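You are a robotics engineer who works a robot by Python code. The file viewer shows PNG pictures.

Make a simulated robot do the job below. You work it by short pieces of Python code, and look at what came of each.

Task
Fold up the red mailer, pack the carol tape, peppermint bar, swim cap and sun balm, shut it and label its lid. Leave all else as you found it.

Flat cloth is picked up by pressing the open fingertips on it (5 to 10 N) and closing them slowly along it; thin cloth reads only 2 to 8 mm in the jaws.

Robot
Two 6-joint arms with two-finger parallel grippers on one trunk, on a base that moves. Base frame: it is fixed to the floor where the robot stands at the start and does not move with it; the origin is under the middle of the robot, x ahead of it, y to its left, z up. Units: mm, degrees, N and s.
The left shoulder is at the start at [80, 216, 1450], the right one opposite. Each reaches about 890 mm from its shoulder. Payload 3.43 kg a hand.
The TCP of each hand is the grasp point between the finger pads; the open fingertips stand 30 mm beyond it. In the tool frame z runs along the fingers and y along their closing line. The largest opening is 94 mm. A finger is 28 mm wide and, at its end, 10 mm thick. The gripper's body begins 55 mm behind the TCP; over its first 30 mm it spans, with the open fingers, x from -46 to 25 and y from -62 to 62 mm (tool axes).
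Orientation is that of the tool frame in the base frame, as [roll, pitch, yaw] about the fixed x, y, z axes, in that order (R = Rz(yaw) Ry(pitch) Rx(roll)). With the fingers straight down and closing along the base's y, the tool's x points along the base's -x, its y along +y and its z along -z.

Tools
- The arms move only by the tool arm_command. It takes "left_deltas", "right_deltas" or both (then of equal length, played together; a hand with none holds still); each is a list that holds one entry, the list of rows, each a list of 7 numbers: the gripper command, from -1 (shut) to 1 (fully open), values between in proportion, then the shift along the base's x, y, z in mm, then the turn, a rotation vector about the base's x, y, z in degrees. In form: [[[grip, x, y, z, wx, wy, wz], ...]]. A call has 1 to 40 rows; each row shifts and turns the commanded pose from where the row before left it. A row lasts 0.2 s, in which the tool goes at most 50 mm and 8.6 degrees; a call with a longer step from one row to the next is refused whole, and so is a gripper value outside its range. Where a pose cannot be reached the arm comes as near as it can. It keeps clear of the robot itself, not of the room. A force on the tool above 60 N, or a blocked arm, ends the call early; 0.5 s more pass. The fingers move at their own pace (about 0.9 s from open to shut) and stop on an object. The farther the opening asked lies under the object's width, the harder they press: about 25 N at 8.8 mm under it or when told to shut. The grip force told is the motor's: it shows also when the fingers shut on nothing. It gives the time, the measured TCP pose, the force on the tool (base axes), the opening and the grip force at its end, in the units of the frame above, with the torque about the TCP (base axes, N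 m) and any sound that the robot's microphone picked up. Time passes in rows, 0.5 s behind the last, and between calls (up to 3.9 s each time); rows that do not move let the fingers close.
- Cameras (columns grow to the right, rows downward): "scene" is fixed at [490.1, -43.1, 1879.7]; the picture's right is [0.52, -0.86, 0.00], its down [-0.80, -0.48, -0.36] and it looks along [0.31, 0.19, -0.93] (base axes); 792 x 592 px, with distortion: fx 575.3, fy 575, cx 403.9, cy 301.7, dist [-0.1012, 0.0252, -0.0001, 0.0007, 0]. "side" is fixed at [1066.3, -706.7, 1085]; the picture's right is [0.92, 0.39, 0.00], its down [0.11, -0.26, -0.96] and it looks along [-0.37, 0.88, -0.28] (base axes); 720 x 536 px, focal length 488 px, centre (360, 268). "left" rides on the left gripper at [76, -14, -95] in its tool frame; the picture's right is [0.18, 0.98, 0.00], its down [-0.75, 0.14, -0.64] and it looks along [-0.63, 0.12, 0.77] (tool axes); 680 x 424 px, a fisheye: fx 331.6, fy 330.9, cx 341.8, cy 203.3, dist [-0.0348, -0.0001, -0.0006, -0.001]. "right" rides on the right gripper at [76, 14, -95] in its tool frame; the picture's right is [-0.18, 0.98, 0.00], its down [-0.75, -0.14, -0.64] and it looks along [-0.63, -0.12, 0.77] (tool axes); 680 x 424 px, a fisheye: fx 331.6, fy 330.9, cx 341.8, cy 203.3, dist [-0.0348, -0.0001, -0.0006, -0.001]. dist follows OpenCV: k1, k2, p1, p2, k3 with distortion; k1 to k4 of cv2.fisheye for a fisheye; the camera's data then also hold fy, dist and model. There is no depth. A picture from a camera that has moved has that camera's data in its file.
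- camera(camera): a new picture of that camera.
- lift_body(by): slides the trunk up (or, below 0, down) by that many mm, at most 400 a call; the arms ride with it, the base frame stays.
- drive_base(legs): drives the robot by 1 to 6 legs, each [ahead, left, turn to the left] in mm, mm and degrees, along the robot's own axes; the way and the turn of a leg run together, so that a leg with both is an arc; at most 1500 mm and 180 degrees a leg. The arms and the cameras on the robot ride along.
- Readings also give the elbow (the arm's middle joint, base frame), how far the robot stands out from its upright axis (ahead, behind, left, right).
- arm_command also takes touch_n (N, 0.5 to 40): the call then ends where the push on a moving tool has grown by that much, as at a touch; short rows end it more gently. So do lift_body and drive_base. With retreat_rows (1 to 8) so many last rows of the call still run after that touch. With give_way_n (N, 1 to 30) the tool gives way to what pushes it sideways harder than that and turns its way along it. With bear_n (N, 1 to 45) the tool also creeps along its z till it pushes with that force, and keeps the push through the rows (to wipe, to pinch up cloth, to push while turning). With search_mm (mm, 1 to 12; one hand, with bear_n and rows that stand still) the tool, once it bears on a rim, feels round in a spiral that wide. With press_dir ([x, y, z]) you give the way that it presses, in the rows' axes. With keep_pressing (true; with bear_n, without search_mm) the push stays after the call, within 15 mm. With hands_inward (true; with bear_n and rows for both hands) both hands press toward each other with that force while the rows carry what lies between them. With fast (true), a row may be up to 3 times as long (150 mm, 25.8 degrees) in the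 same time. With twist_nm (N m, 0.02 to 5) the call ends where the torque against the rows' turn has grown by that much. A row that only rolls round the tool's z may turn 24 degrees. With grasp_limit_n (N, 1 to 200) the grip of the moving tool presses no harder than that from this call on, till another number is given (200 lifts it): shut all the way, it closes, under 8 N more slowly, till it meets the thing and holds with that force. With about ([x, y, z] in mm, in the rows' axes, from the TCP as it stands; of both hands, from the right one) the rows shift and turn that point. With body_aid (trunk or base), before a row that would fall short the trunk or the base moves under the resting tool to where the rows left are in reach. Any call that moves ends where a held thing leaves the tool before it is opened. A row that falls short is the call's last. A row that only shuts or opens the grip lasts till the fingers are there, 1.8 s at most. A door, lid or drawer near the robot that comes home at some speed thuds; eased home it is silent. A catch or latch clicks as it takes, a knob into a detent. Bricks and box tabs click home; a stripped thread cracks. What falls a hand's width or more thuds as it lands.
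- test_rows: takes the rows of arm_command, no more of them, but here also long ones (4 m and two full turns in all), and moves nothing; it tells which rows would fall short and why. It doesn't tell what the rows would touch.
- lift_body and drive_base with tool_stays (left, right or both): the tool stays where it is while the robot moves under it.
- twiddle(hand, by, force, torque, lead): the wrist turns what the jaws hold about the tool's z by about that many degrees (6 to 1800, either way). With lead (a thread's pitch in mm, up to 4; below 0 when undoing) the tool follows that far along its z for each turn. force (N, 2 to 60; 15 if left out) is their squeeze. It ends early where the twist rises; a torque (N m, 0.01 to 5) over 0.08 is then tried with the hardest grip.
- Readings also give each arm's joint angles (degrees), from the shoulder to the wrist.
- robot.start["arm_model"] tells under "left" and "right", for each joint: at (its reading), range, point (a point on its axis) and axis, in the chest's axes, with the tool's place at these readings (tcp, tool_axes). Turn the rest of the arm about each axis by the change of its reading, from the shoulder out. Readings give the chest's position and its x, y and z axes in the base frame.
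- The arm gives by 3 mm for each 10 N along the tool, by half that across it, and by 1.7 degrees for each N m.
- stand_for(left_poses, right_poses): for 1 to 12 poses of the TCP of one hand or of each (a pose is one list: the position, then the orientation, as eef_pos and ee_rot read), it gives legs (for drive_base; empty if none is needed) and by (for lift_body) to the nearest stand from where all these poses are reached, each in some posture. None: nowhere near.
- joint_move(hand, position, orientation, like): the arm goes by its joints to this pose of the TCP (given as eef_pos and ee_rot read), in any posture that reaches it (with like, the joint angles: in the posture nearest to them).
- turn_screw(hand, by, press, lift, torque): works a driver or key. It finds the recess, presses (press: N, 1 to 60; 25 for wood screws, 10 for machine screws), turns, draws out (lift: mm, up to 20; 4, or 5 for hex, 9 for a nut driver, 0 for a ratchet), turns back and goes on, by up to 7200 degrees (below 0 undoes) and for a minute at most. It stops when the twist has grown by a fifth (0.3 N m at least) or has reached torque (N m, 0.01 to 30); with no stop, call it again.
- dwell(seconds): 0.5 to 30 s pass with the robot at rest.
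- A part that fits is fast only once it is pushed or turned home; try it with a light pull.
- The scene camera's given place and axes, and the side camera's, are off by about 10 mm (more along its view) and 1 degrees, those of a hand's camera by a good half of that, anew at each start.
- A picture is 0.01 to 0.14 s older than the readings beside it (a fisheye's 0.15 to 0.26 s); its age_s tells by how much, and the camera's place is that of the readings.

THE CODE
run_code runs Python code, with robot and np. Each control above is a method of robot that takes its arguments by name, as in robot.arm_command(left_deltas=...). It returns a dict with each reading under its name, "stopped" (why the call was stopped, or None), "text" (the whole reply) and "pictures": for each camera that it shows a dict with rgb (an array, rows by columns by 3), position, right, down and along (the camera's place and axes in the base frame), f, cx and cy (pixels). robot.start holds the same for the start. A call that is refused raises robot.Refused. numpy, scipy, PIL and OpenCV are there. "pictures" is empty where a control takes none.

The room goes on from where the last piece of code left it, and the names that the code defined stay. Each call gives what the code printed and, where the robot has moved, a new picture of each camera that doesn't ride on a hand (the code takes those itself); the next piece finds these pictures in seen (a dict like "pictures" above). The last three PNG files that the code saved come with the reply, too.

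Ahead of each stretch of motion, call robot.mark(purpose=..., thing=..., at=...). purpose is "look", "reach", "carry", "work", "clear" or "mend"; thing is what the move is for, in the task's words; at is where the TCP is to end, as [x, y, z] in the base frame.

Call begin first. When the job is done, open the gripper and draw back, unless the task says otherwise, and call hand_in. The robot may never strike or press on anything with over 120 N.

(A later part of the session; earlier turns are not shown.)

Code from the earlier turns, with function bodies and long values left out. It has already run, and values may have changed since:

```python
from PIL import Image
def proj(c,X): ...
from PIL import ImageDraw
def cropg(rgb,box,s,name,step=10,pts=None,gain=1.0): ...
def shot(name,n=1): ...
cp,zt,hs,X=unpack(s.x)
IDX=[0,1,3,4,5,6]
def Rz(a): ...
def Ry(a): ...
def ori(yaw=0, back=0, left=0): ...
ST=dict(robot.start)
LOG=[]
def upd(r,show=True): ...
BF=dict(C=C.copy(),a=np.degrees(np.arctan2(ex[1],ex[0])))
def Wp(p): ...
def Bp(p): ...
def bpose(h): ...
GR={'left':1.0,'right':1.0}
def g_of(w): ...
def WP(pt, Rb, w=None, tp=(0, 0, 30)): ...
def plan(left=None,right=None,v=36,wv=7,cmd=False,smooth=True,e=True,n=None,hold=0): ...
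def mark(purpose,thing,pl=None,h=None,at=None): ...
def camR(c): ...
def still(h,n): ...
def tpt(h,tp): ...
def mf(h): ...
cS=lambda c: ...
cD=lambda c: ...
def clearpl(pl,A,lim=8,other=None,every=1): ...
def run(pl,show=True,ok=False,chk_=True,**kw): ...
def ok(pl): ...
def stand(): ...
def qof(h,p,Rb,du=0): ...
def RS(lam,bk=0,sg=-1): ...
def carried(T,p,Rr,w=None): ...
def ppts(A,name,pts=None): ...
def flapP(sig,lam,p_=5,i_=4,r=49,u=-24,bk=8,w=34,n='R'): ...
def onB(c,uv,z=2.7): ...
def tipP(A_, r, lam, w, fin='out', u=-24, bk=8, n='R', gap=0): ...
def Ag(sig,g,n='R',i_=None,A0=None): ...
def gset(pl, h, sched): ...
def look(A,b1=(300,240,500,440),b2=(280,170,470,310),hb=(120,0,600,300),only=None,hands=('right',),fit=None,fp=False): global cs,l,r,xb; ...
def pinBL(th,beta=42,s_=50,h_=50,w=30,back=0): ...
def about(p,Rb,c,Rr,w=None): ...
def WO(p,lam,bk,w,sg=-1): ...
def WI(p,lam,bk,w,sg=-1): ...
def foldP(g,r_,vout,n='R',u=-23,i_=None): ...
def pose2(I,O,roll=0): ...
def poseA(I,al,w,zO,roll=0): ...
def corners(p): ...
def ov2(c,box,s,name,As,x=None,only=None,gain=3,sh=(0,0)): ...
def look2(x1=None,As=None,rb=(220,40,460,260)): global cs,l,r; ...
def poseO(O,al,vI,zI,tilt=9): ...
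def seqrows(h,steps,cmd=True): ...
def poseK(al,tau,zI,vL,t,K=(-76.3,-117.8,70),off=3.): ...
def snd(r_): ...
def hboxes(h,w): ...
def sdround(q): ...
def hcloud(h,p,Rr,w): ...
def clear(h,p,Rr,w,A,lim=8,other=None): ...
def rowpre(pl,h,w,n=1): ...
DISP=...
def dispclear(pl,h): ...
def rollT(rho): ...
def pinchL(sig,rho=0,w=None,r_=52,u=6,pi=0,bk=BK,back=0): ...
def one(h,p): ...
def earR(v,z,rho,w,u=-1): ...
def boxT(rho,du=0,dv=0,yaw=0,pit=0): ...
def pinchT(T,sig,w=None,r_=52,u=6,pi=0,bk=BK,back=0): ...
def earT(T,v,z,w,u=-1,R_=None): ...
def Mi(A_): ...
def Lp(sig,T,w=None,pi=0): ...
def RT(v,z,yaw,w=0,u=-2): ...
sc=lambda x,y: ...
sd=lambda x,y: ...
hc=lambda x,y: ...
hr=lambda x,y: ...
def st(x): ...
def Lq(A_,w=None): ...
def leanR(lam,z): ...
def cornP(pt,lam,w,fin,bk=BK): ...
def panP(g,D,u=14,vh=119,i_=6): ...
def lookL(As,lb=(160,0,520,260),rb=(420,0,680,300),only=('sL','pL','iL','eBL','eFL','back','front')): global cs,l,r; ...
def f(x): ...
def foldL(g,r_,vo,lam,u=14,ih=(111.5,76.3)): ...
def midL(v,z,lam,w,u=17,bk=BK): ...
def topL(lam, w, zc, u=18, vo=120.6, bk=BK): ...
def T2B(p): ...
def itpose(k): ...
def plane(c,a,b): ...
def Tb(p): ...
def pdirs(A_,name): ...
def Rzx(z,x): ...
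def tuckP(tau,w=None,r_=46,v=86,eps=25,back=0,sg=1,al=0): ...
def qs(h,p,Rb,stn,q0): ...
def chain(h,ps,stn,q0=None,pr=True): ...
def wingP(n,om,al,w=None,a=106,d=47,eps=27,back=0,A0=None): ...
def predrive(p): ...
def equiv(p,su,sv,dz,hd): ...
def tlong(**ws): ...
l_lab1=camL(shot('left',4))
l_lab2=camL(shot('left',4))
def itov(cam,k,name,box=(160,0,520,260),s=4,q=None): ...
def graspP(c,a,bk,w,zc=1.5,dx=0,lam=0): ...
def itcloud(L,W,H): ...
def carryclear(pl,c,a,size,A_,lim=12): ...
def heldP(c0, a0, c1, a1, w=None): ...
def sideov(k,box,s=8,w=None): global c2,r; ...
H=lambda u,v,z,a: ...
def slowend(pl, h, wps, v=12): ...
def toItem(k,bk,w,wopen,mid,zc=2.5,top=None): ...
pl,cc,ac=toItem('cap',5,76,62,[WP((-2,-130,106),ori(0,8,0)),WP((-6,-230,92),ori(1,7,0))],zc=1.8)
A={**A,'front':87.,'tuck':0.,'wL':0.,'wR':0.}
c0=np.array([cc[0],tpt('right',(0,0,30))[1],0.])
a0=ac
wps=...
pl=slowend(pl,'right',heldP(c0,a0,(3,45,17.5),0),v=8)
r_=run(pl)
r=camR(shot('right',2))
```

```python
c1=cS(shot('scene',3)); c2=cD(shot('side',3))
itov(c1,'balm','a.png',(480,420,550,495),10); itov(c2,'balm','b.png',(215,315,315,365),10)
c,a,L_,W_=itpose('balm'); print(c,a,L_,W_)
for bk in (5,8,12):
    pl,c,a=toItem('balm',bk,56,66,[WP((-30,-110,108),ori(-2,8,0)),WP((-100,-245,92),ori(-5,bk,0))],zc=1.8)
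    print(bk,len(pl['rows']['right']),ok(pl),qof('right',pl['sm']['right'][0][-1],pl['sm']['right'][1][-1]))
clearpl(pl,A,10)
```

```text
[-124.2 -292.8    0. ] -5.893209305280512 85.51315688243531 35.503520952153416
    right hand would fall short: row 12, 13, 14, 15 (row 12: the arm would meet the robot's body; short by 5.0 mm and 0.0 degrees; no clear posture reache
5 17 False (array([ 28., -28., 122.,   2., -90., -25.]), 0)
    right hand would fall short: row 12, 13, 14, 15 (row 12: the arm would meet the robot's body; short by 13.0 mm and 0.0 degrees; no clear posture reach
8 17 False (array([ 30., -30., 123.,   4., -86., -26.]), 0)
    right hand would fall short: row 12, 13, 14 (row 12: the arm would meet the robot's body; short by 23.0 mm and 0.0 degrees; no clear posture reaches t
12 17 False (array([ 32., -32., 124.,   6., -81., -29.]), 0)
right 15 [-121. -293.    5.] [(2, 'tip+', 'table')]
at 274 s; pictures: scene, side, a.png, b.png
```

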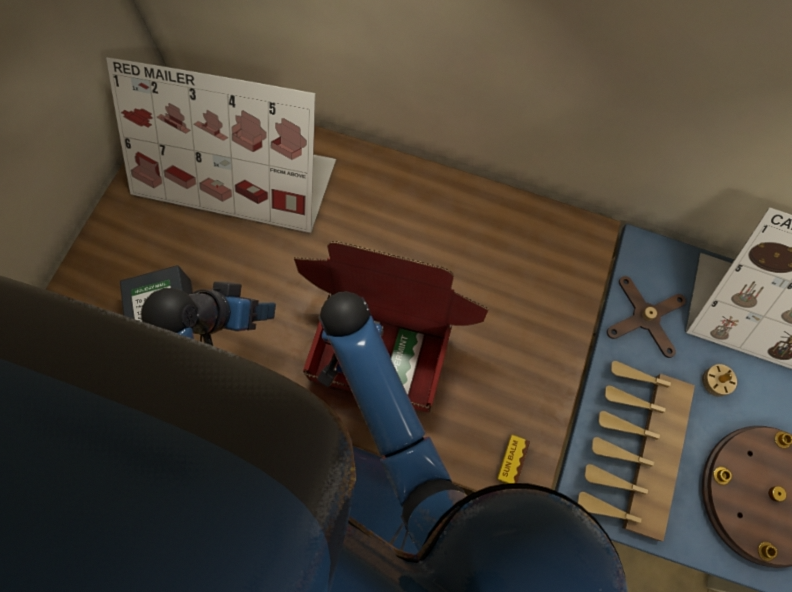

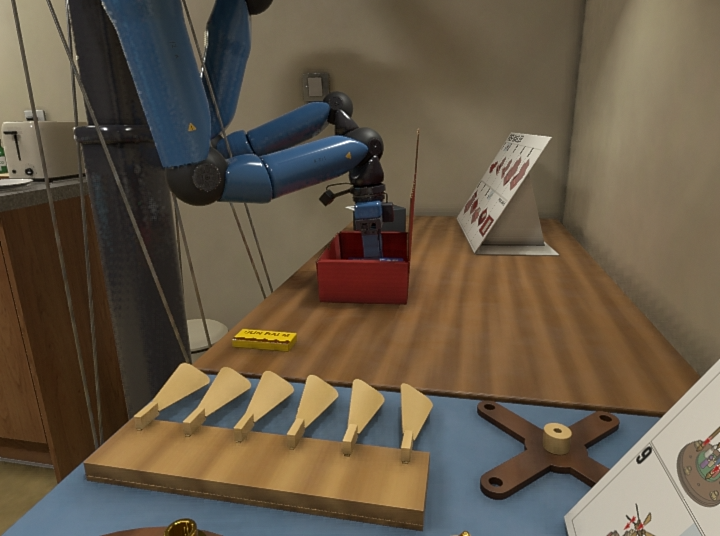

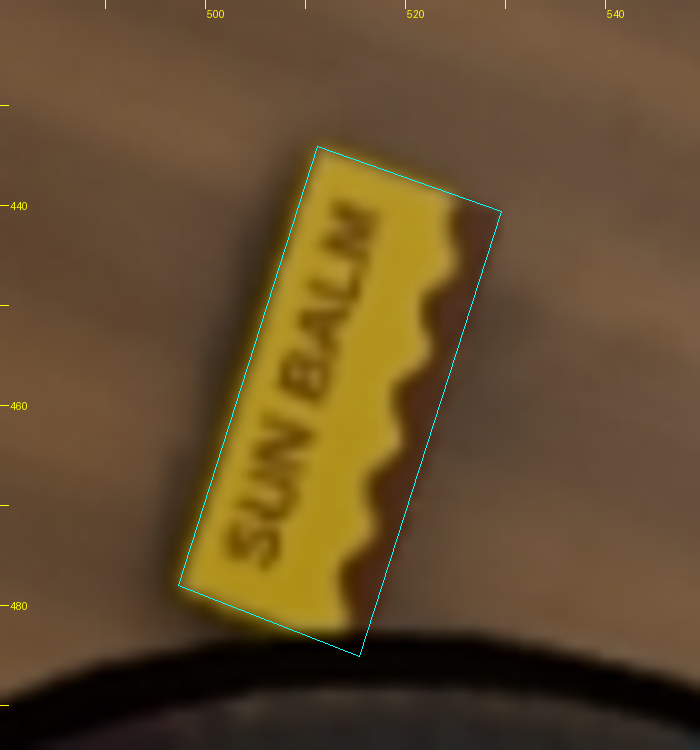

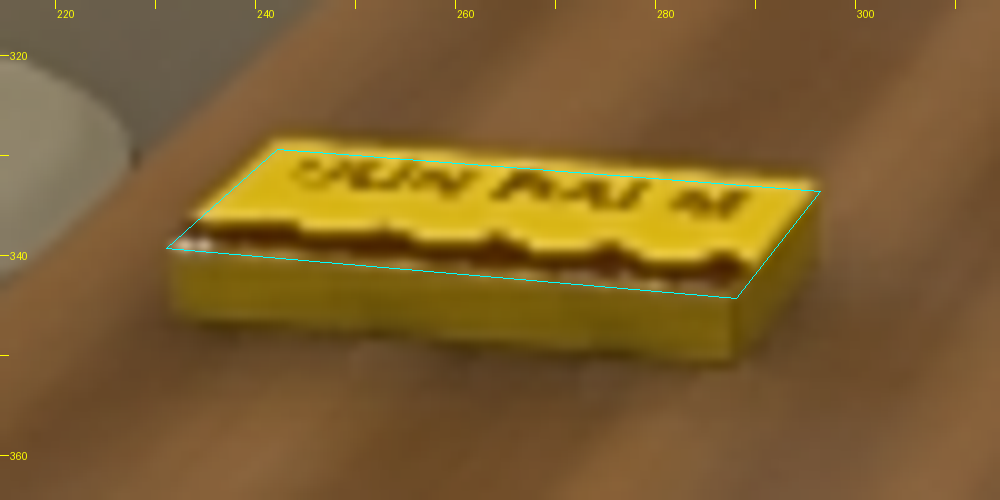

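```python
print(stand(),ST['robot x, y, heading'],ST['chest position'],[k for k in ST])
```

```text
(np.float64(-368.48838230372587), np.float64(19.632514475436395), np.float64(1367.6607034557283)) [357.4, 48.2, 14.1] [359.9, 50.5, 1367.3] ['stopped', 'text', 't', 'left_eef_pos', 'left_ee_rot', 'left_ft_force', 'left_wrist_torque', 'left_grip_width', 'left_grip_force', 'left_joint angles', 'left_elbow', 'right_eef_pos', 'right_ee_rot', 'right_ft_force', 'right_wrist_torque', 'right_grip_width', 'right_grip_force', 'right_joint angles', 'right_elbow', 'trunk travel left (down, up)', 'robot x, y, heading', 'stands out', 'chest position', 'chest axes', 'pictures', 'arm_model', "left joints allow a turn about the tool's z of", "right joints allow a turn about the tool's z of", 'stopped in row 6 (left hand)', 'left_mean force', 'left_still pressing with', 'right_mean force', 'stopped in row 7 (right hand)', 'stopped in row 9 (right hand)', 'right hand out of reach, approached as far as the arm can', 'stopped in row 4 (right hand)', 'stopped in row 5 (right hand)', 'heard']
at 274 s; pictures: none, as the robot has not moved
```

```python
c1=cS(shot('scene',4)); c2=cD(shot('side',4))
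cropg(c1['rgb'],(100,250,220,340),10,'a.png',gain=1.6); cropg(c2['rgb'],(335,190,425,245),14,'b.png',gain=1.6)
a=np.array(cropg(l_lab1['rgb'],(480,100,680,300),4.5,'c.png',gain=1.3)); b=np.array(cropg(l_lab2['rgb'],(480,100,680,300),4.5,'c.png',gain=1.3)); Image.fromarray(np.hstack([a,b])).save('c.png')
print(Bp(l_lab1['position']),Bp(l_lab2['position']),np.array([Bp(x) for x in DISP]).min(0),np.array([Bp(x) for x in DISP]).max(0))
for uv in [(543.5,158.5),(651.5,169.5),(529,247),(607,254)]: print(uv,[onB(l_lab1,uv,z).round(0) for z in(55,65)])
for uv in [(670,134.5),(617,238)]: print(uv,[onB(l_lab2,uv,z).round(0) for z in(55,65)])
```

```text
[-196.4  274.6  208.6] [-119.8  219.1  209.2] [-113.9  374.6    2. ] [ 59.7 533.   62. ]
(543.5, 158.5) [array([-57., 381.,  55.]), array([-66., 374.,  65.])]
(651.5, 169.5) [array([-102.,  457.,   55.]), array([-108.,  445.,   65.])]
(529, 247) [array([ 57., 451.,  55.]), array([ 41., 439.,  65.])]
(607, 254) [array([ 11., 527.,  55.]), array([ -3., 510.,  65.])]
(670, 134.5) [array([-64., 389.,  55.]), array([-68., 378.,  65.])]
(617, 238) [array([ 50., 460.,  55.]), array([ 39., 445.,  65.])]
at 274 s; pictures: a.png, b.png, c.png
```

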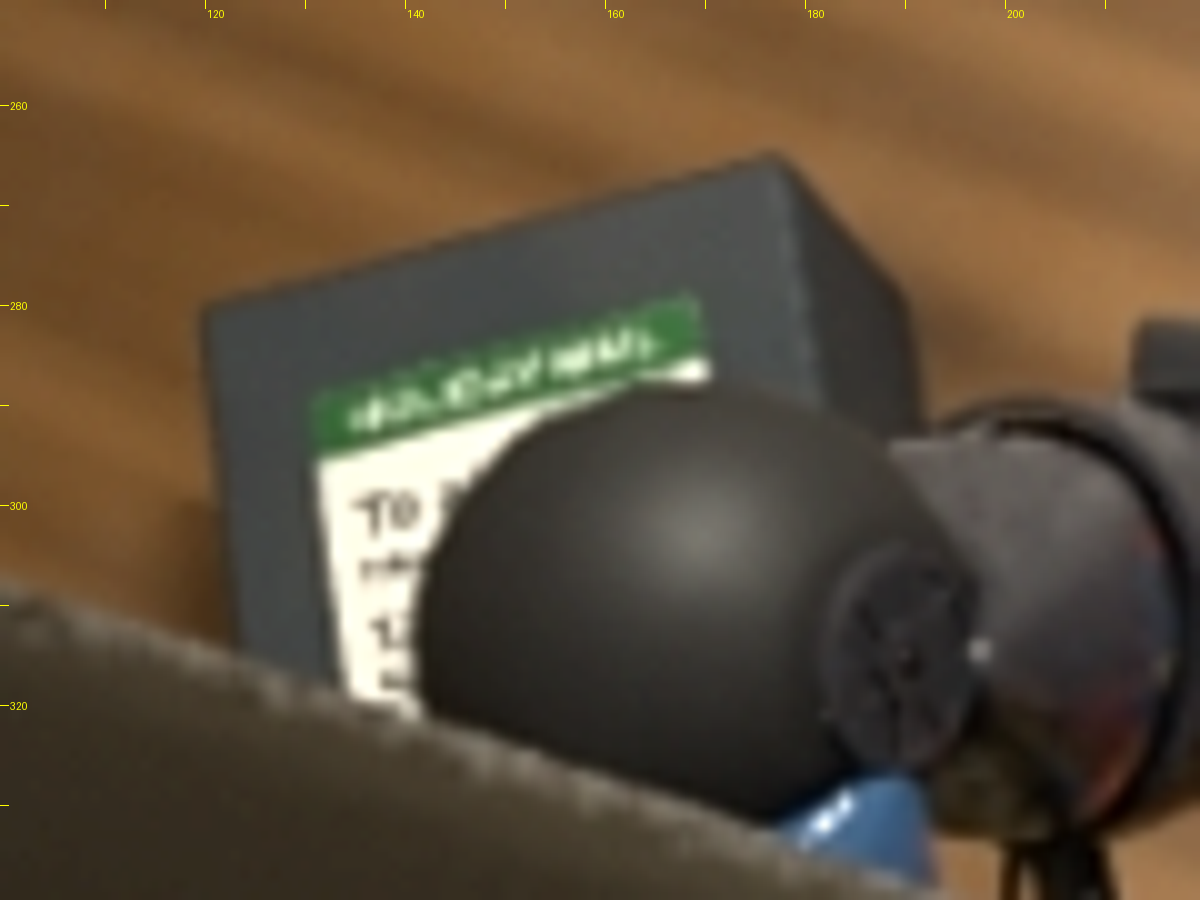

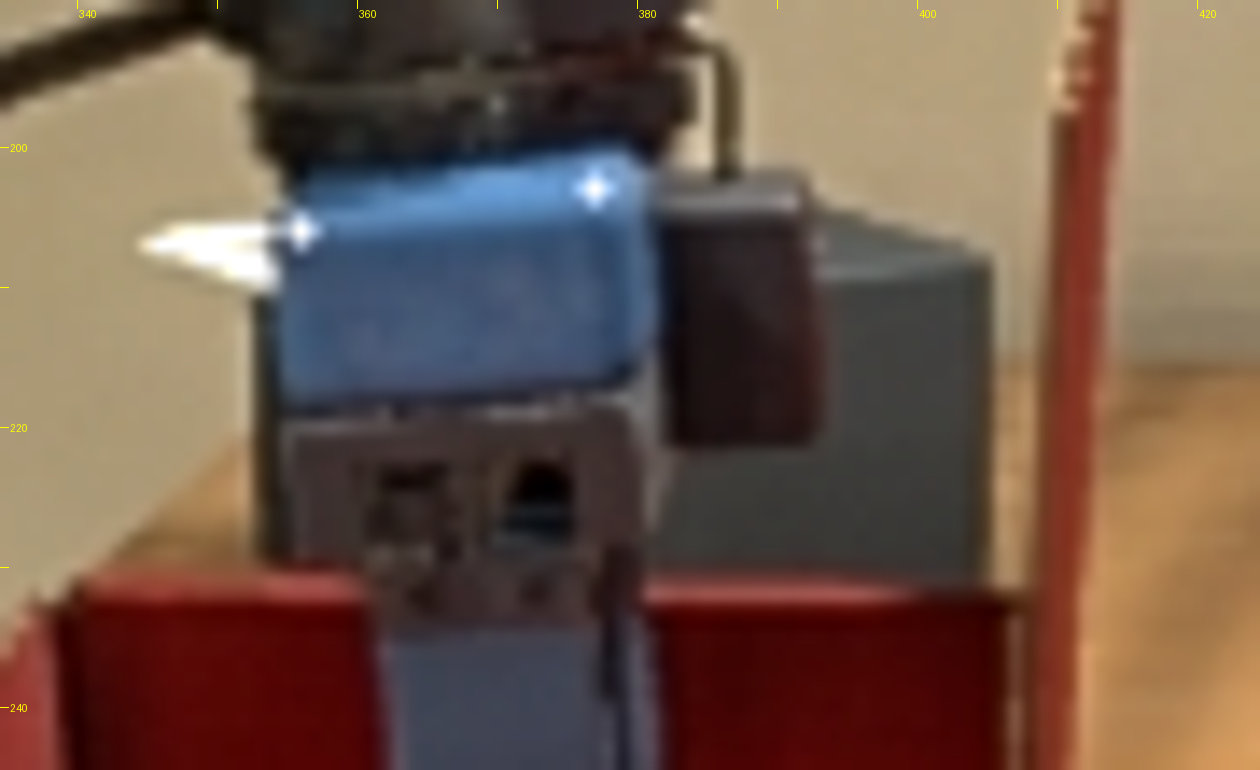

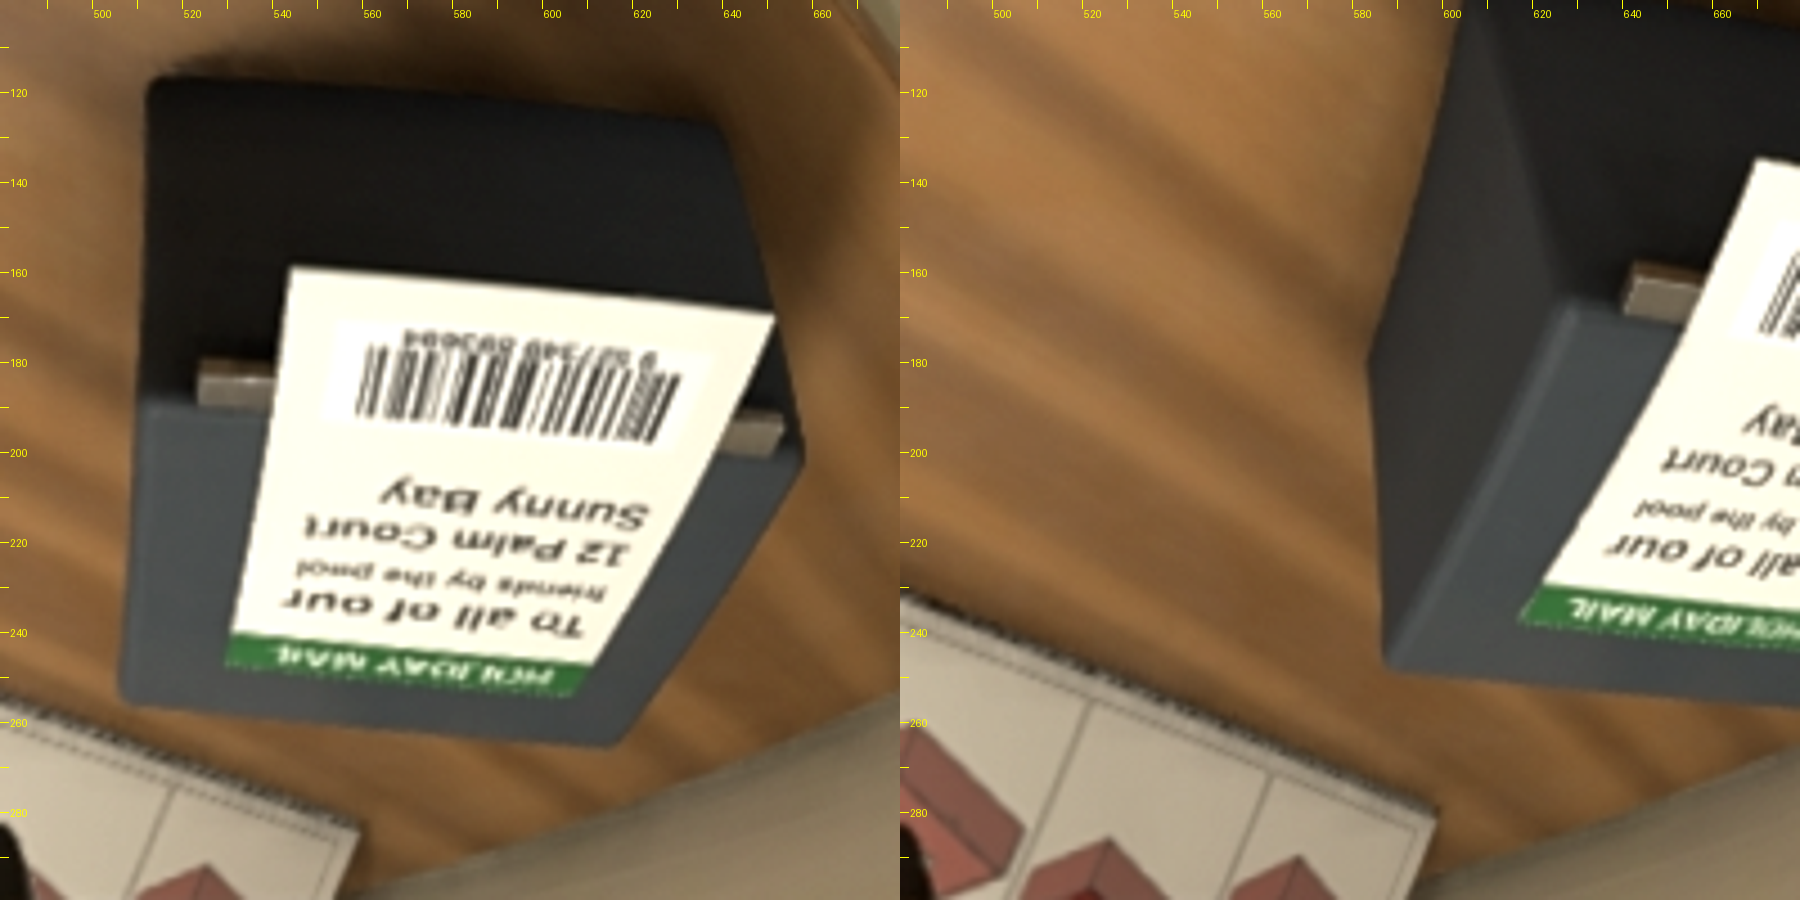

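```python
from scipy.optimize import least_squares
def labpts(x):  # centre of free edge u,v,z, direction (deg, free->far), width, length, pitch (free end up)
    e=np.array([np.cos(np.radians(x[3])),np.sin(np.radians(x[3])),0]); f=np.array([-e[1],e[0],0]); c=np.array(x[:3]); far=c+e*x[5]-np.array([0,0,x[6]])
    return np.array([c-f*x[4]/2,c+f*x[4]/2,far-f*x[4]/2,far+f*x[4]/2])  # free right, free left, far right, far left
LOBS=[(l_lab1,0,(543.5,158.5),.3),(l_lab1,1,(651.5,169.5),.3),(l_lab1,2,(529,247),.3),(l_lab1,3,(607,254),.3),(l_lab2,0,(670,134.5),.3),(l_lab2,2,(617,238),.3),(c1,2,(169,279),1),(c1,3,(130.5,288.5),1),(c2,1,(344.5,206.8),1)]
f_=lambda x:np.concatenate([(proj(c,[Wp(labpts(x)[i])])[0]-uv)*w for c,i,uv,w in LOBS])
s_=least_squares(f_,[-90,405,68,32,76,114,0]); LB=s_.x; print(LB.round(1),s_.fun.round(1)); print(labpts(LB).round(0))
# scene picture at the start (free view of the dispenser)
c0_=cS(robot.start['pictures']['scene']); im=cropg(c0_['rgb'],(100,250,220,370),8,'a.png',gain=1.3); d=ImageDraw.Draw(im)
uv=(proj(c0_,[Wp(x) for x in labpts(LB)[[0,1,3,2,0]]])-(100,250)+.5)*8; d.line([tuple(x) for x in uv],fill='cyan'); im.save('a.png')
c3_=cD(robot.start['pictures']['side']); im=cropg(c3_['rgb'],(335,190,425,245),14,'b.png',gain=1.3); d=ImageDraw.Draw(im)
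uv=(proj(c3_,[Wp(x) for x in labpts(LB)[[0,1,3,2,0]]])-(335,190)+.5)*14; d.line([tuple(x) for x in uv],fill='cyan'); im.save('b.png')
```

```text
[-92.6 402.4  73.   31.7  78.  114.7  -1.8] [-0.1  0.4  0.   0.1  0.2  0.3  0.2  0.2  0.5 -0.4  0.7 -0.3  0.6 -0.7  0.2  0.4  0.2  0.3]
[[ -72.  369.   73.]
 [-113.  436.   73.]
 [  25.  430.   75.]
 [ -16.  496.   75.]]
at 274 s; pictures: a.png, b.png
```

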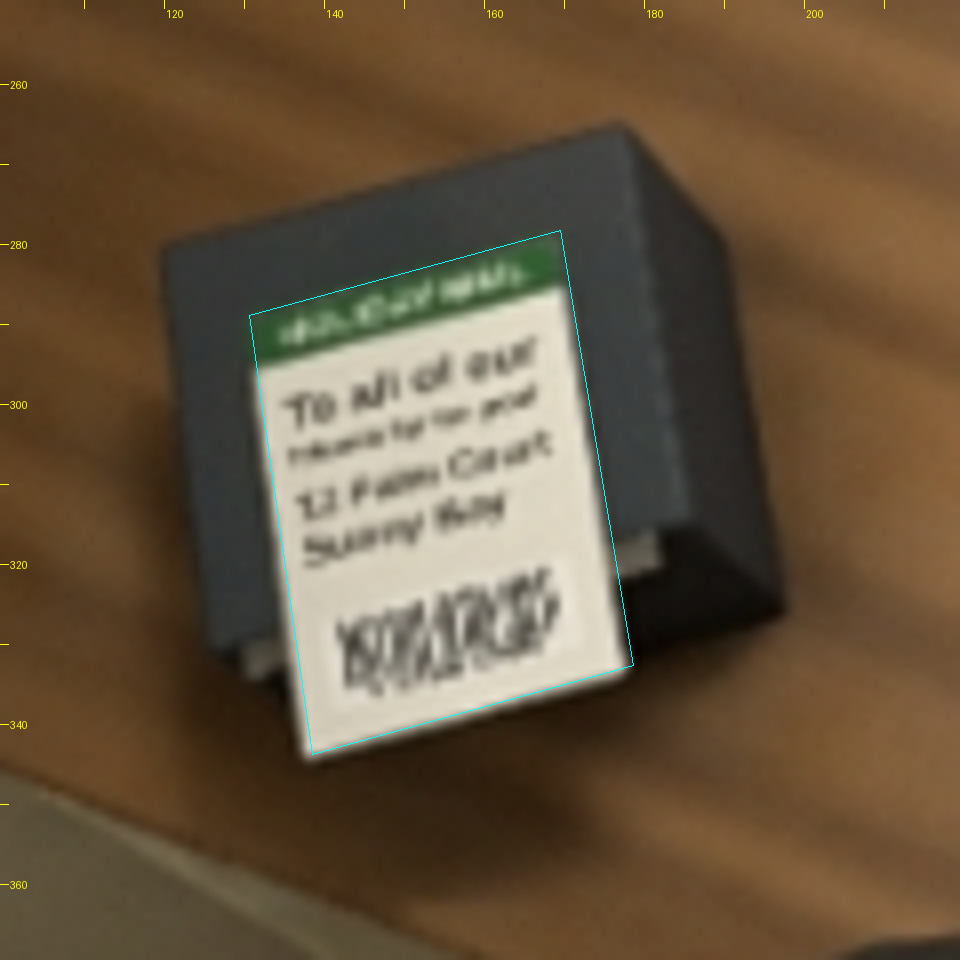

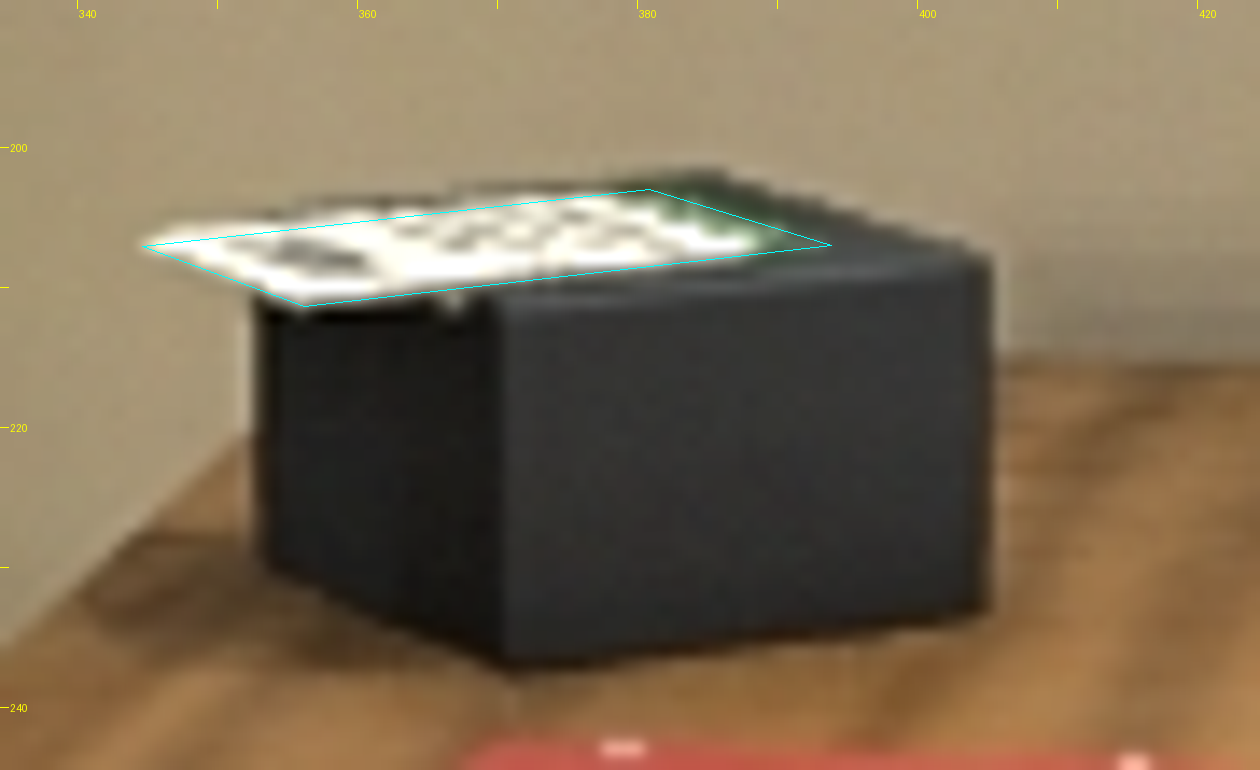

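```python
for h in('left','right'):
    print(h,[(round(x['t']),round(x[h+'_grip_width'],1),round(x[h+'_grip_force'])) for x in LOG if h+'_grip_width' in x and x[h+'_grip_width']<8][::2])
e=np.array([np.cos(np.radians(LB[3])),np.sin(np.radians(LB[3])),0]); f=np.array([-e[1],e[0],0])
def labc(c,uv,z=73.5): q=onB(c,uv,z)-LB[:3]; return np.array([q@e,q@f]).round(1)
for n,uv in dict(lipR_front=(524,183),lipR_back=(523.5,189.5),lipL_front=(653,193),lipL_back=(650,200.5),dispFR=(511,188),dispFL=(658,201),dispBR=(506,254.5),dispBL=(617,265)).items(): print('l1',n,labc(l_lab1,uv))
for n,uv in dict(lipR_front=(642,161.5),lipR_back=(640,169),dispFR=(627,167),dispBR=(587,247)).items(): print('l2',n,labc(l_lab2,uv))
for n,uv in dict(lipR_front=(182.2,320),lipR_back=(181.5,315.8),dispFR=(185.8,314.5),dispBR=(177.5,264.5),dispBL=(119.5,280),dispFL=(125.5,330.5)).items(): print('sc',n,labc(c0_,uv))
a=np.array(cropg(l_lab1['rgb'],(505,165,555,205),18,'c.png',gain=2,step=5)); b=np.array(cropg(l_lab2['rgb'],(620,145,670,185),18,'c.png',gain=2,step=5)); Image.fromarray(np.hstack([a,b])).save('c.png')
```

```text
left [(127, 7.3, 25), (131, 6.9, 25), (154, 6.5, 25), (158, 6.6, 26), (164, 6.6, 25), (167, 6.5, 24), (170, 6.6, 25), (174, 6.7, 25), (178, 6.7, 24), (182, 6.7, 25), (190, 0.0, 20), (193, 0.0, 20), (198, 0.0, 19), (202, 0.0, 20), (210, 6.6, 25), (216, 6.5, 25), (223, 7.0, 25)]
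right [(58, 7.5, 6), (61, 7.4, 7), (66, 7.7, 7), (69, 7.7, 8), (109, 0.0, 19), (114, 0.0, 19), (119, 0.0, 19), (225, 0.0, 18), (231, 0.0, 18), (236, 0.0, 18), (241, 0.0, 19)]
l1 lipR_front [ 23.6 -50.6]
l1 lipR_back [ 30.9 -50.6]
l1 lipL_front [22.2 49. ]
l1 lipL_back [30.9 49.8]
l1 dispFR [ 30.2 -59.6]
l1 dispFL [30.5 57.3]
l1 dispBR [135.9 -60.8]
l1 dispBL [137.5  57.7]
l2 lipR_front [ 26.2 -52.9]
l2 lipR_back [ 33.1 -52. ]
l2 dispFR [ 32.9 -62.4]
l2 dispBR [139.3 -63.1]
sc lipR_front [ 23.  -49.6]
sc lipR_back [ 31.7 -49.6]
sc dispFR [ 32.  -58.1]
sc dispBR [140.2 -58.3]
sc dispBL [140.9  59.1]
sc dispFL [33.2 60. ]
at 274 s; pictures: c.png
```

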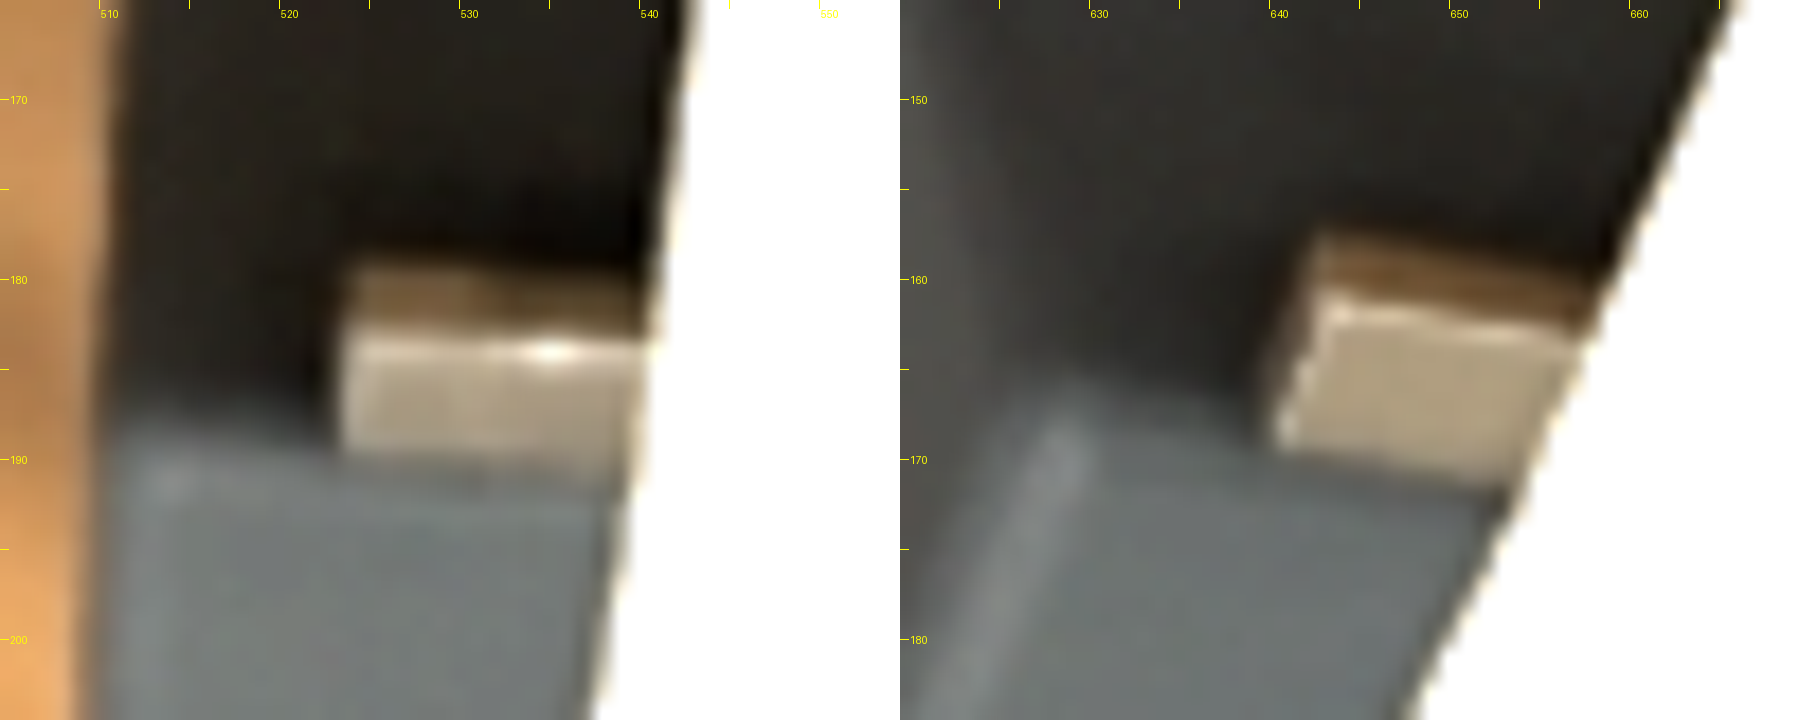

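```python
x_,y_,h0=ST['robot x, y, heading']; b0=Bp([x_,y_,779.5]); s0=np.array(stand()[:2]); print(b0,s0,h0-BF['a'])
def labR(yaw,pitch,camside):  # hand along yaw, pitched down, closing vertical; camside +1: camera on the left
    z=Rz(yaw)@Ry(pitch)@[1.,0,0]; x=camside*(Rz(yaw)@[0,1.,0]); return Rzx(z,x)
eL=np.array([np.cos(np.radians(LB[3])),np.sin(np.radians(LB[3])),0])
for cs_ in(1,-1):
    pk=WP(LB[:3]+20*eL,labR(LB[3],3,cs_),20); put=WP((-37,-20,96),labR(0,12,cs_),0)
    for su,sv in((-452,10),(-480,30),(-520,40)):
        print('cam',cs_,su,sv); chain('left',[WP((-150,300,160),labR(20,45,cs_)),pk,WP((-120,200,150),labR(15,10,cs_)),put],(su,sv,1368,0))
        t=tlong(left=[equiv(p,su,sv,0,0) for p in [WP((-100,300,200),labR(20,60,cs_)),WP((-150,330,160),labR(20,45,cs_)),WP(LB[:3]-30*eL,labR(LB[3],10,cs_)),pk,WP((-120,330,130),labR(25,10,cs_)),WP((-100,200,150),labR(15,10,cs_)),WP((-60,50,130),labR(5,10,cs_)),put]]); print('    ',t[:330])
```

```text
[-371.5   18.1    0. ] [-368.5   19.6] -2.368123300026353
cam 1 -452 10
   left [15, -49, 146, -5, -52, -83] [33, -31, 95, -4, 23, -86] [-72, -42, 120, 99, 85, -169] [-67, -12, 92, 97, 66, -172]!9
     left hand would fall short: row 1, 2, 3, 4, 5, 7, 8 (row 1: joint 3 at its end (1 is at the shoulder); short by 34.0 mm and 28.0 degrees; no clear posture reaches the last pose from here; it does with the base -100.0 mm ahead and 0.0 to the left and the trunk moved by -300.0; it does with the tool turned by [-3.0, -1.0, -15.0] d
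cam 1 -480 30
   left [-2, -44, 145, -18, -59, -65] [19, -28, 94, 31, 25, -118] [-62, -37, 118, 98, 76, -172]!3 [-64, -7, 87, 96, 63, -172]!11
     left hand would fall short: row 1, 2, 3, 4, 7, 8 (row 1: joint 3 at its end (1 is at the shoulder); short by 7.0 mm and 6.0 degrees; no clear posture reaches the last pose from here; it does with the base -100.0 mm ahead and 0.0 to the left and the trunk moved by -300.0; it does with the tool turned by [0.0, -11.0, -10.0] degree
cam 1 -520 40
   left [-5, -36, 142, -19, -66, -63] [12, -24, 91, -132, -28, 47] [-50, -32, 116, -82, -64, 2] [-58, -3, 86, -81, -57, 2]
     left hand would fall short: row 7, 8 (row 7: the arm would meet the other arm; short by 132.0 mm and 9.0 degrees; another posture of the arm reaches the last pose; with body_aid the robot looks for a place from which the rows are in reach)
cam -1 -452 10
   left [15, -49, 146, -5, -52, 97] [33, -31, 95, -4, 23, 94] [-72, -42, 120, 99, 85, 11] [-67, -12, 94, 100, 66, 4]
     left hand would fall short: row 1, 2, 3, 4, 5, 6, 7, 8 (row 1: joint 3 at its end (1 is at the shoulder); short by 42.0 mm and 42.0 degrees; no clear posture reaches the last pose from here; it does with the base -100.0 mm ahead and 0.0 to the left and the trunk moved by -300.0; it does with the tool turned by [-3.0, -1.0, -15.0
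cam -1 -480 30
   left [-2, -44, 145, -18, -59, 115] [19, -28, 94, 31, 25, 62] [-62, -37, 118, 98, 76, 7] [-63, -8, 90, 100, 62, 3]
     left hand would fall short: row 1, 2, 3, 4, 5, 6, 7, 8 (row 1: joint 3 at its end (1 is at the shoulder); short by 16.0 mm and 16.0 degrees; no clear posture reaches the last pose from here; it does with the base -100.0 mm ahead and 0.0 to the left and the trunk moved by -300.0; it does with the tool turned by [0.0, -11.0, -10.0
cam -1 -520 40
   left [-5, -36, 142, -19, -66, 117] [12, -23, 91, 48, 28, 47] [-50, -32, 116, 98, 64, 2] [-58, -3, 86, 99, 57, 2]
     left hand would fall short: row 3, 4, 5, 6, 7, 8 (row 3: joint 6 at its end (1 is at the shoulder); short by 24.0 mm and 8.0 degrees; the last pose is in reach with the trunk moved by 50.0 mm; with body_aid the robot looks for a place from which the rows are in reach)
at 274 s; pictures: scene, side
```

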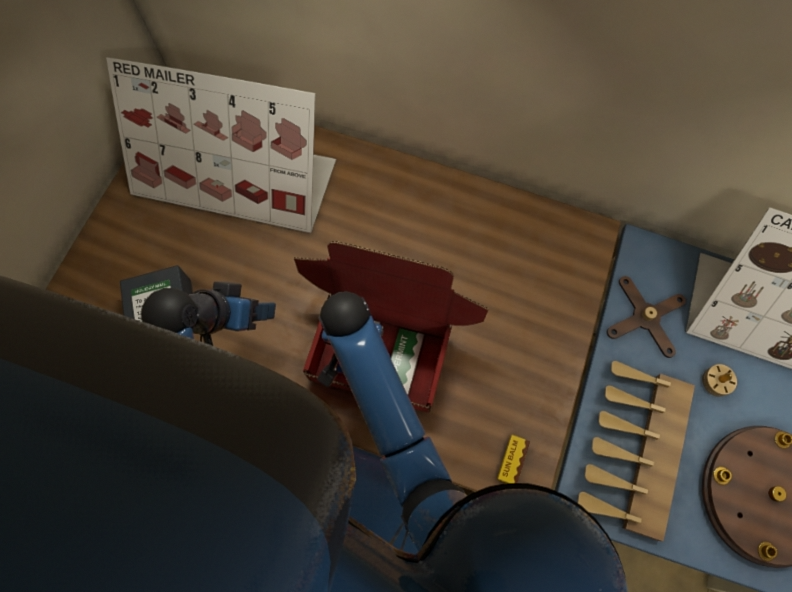

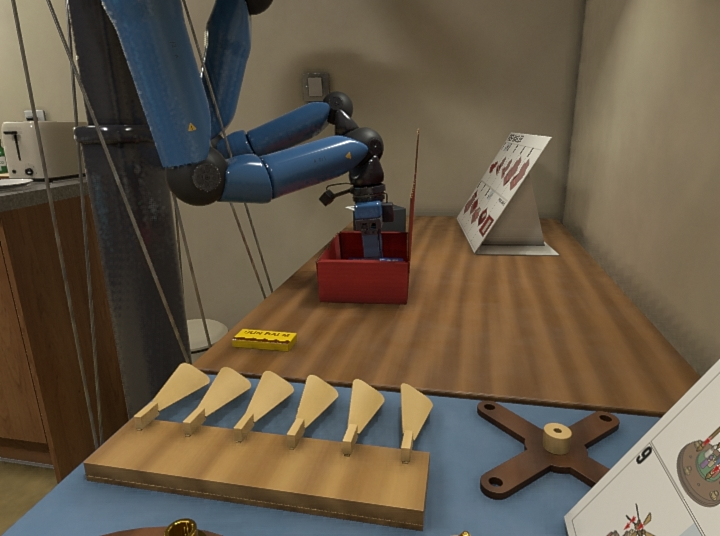

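```python
print(zt,IDX)
def lidseq():
    L=[WP((10,240,200),RS(35,10,1),34),tuckP(0,30,back=60),tuckP(0),tuckP(40),tuckP(80),tuckP(118),tuckP(118,back=60),wingP('L',10,0,back=60),wingP('L',0,0),wingP('L',45,0),wingP('L',95,0),wingP('L',95,35),wingP('L',95,35,back=60),WP((55,150,165),ori(0,10,25)),WP((40,60,140),ori(0,0,25)),WP((0,60,76),ori(0,10,25))]
    R=[WP((-124,-293,3),ori(-6,8,0)),WP((3,-45,14),ori(0,8,0)),WP((-10,-80,120),ori(0,10,-10)),wingP('R',25,0,back=70),wingP('R',0,0),wingP('R',45,0),wingP('R',95,0),wingP('R',95,35),wingP('R',95,35,back=60),WP((-90,-40,160),ori(0,45,0)),WP((-72,-40,100),ori(0,55,0))]
    return L,R
L_,R_=lidseq()
for stn in((-455,10,1368,0),(-500,10,1368,0),(-540,20,1368,0),(-540,20,1300,0)):
    print(stn); chain('left',L_,stn); chain('right',R_,stn)
```

```text
779.8607034557283 [0, 1, 3, 4, 5, 6]
(-455, 10, 1368, 0)
   left [23, 6, 117, 43, -115, 3]!20 [12, 23, 94, 72, -112, 113] [6, 20, 93, 69, -105, 111] [7, 6, 108, 69, -90, 75] [8, -4, 105, 82, -75, 24] [8, -1, 87, 102, -76, -31] [18, -3, 87, 101, -86, -31] [21, 15, 92, 66, -108, -78] [14, 20, 80, 65, -107, -86] [9, -8, 114, 50, -69, -55] [-30, -13, 120, -37, -57, 41] [-42, -20, 95, -111, -50, 118] [-56, -25, 97, -106, -65, 116] [3, 11, 111, 28, -111, 7] [-9, 13, 103, 26, -110, 20] [-11, -1, 109, 23, -93, 13]
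   right [22, -19, 116, 3, -90, -16] [-25, 4, 96, -3, -92, 25] [-15, 1, 118, 7, -107, 17] [26, 5, 106, 64, -101, -70] [16, 20, 78, 64, -109, -87] [12, -7, 114, 52, -72, -57] [-27, -15, 121, -34, -55, 38] [-37, -22, 97, -115, -47, 121] [-52, -28, 98, -108, -61, 118] [-54, -22, 135, -35, -84, 49] [-56, -25, 120, -48, -66, 65]
(-500, 10, 1368, 0)
   left [21, 14, 109, 42, -115, 4]!10 [11, 30, 83, 70, -110, 109] [5, 28, 82, 68, -103, 108] [6, 13, 99, 68, -89, 73] [7, 3, 97, 82, -74, 23] [7, 6, 79, 103, -75, -32] [16, 4, 79, 102, -84, -32] [19, 22, 82, 65, -105, -80] [12, 27, 68, 63, -104, -89] [8, -1, 107, 49, -68, -54] [-26, -7, 114, -34, -55, 37] [-34, -15, 91, -114, -43, 120] [-45, -21, 95, -110, -54, 118] [3, 17, 102, 27, -108, 6] [-8, 20, 93, 26, -108, 18] [-10, 6, 101, 23, -92, 11]
   right [18, -12, 111, 3, -91, -12] [-22, 11, 88, -3, -91, 22] [-13, 7, 111, 8, -106, 15] [24, 11, 98, 63, -98, -71] [15, 28, 66, 63, -106, -91] [11, 0, 107, 51, -71, -56] [-23, -8, 115, -31, -53, 34] [-30, -17, 93, -118, -40, 123] [-41, -23, 96, -113, -51, 121] [-45, -17, 131, -31, -80, 41] [-47, -21, 117, -43, -60, 56]
(-540, 20, 1368, 0)
   left [18, 20, 101, 40, -115, 5] [9, 36, 72, 68, -106, 105] [4, 34, 71, 67, -100, 104] [4, 19, 90, 68, -86, 71] [5, 10, 90, 82, -72, 22] [5, 13, 70, 103, -74, -35] [13, 11, 71, 102, -82, -34] [17, 28, 72, 64, -101, -83] [11, 35, 54, 62, -100, -93] [5, 5, 100, 48, -66, -54] [-25, 0, 107, -33, -54, 36] [-32, -9, 86, -116, -40, 121] [-40, -16, 91, -112, -49, 119] [2, 23, 93, 26, -105, 5] [-9, 26, 83, 26, -104, 16] [-10, 12, 92, 23, -90, 11]
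   right [18, -6, 105, 2, -91, -12] [-19, 16, 80, -3, -88, 19] [-10, 13, 103, 8, -104, 12] [23, 18, 89, 63, -97, -73] [15, 37, 51, 62, -103, -97] [11, 6, 99, 52, -70, -58] [-19, -3, 110, -27, -51, 29] [-24, -12, 89, -122, -34, 127] [-32, -19, 93, -119, -42, 125] [-37, -13, 128, -26, -78, 34] [-38, -17, 114, -38, -56, 48]
(-540, 20, 1300, 0)
   left [18, 22, 108, 45, -115, 12]!26 [9, 40, 78, 71, -110, 114] [4, 37, 78, 69, -104, 114] [4, 22, 98, 67, -90, 81] [5, 11, 100, 78, -74, 34] [5, 11, 84, 99, -71, -22] [13, 9, 85, 100, -79, -22] [17, 30, 81, 66, -106, -72] [11, 35, 67, 65, -106, -82] [5, 8, 109, 45, -74, -44] [-25, 3, 116, -29, -65, 29] [-32, -12, 101, -101, -37, 102] [-40, -19, 106, -101, -45, 103] [2, 28, 99, 28, -114, 11] [-9, 30, 90, 27, -114, 21] [-10, 15, 101, 23, -101, 15]
   right [18, -4, 115, 3, -103, -11] [-19, 17, 91, -3, -100, 19] [-10, 17, 110, 9, -115, 14] [23, 21, 97, 64, -101, -62] [15, 37, 64, 65, -109, -85] [11, 9, 108, 49, -78, -48] [-19, 0, 119, -23, -63, 23] [-24, -15, 104, -104, -29, 106] [-32, -22, 108, -105, -38, 108] [-37, -8, 137, -25, -90, 28] [-38, -15, 125, -34, -66, 40]
at 274 s; pictures: none, as the robot has not moved
```

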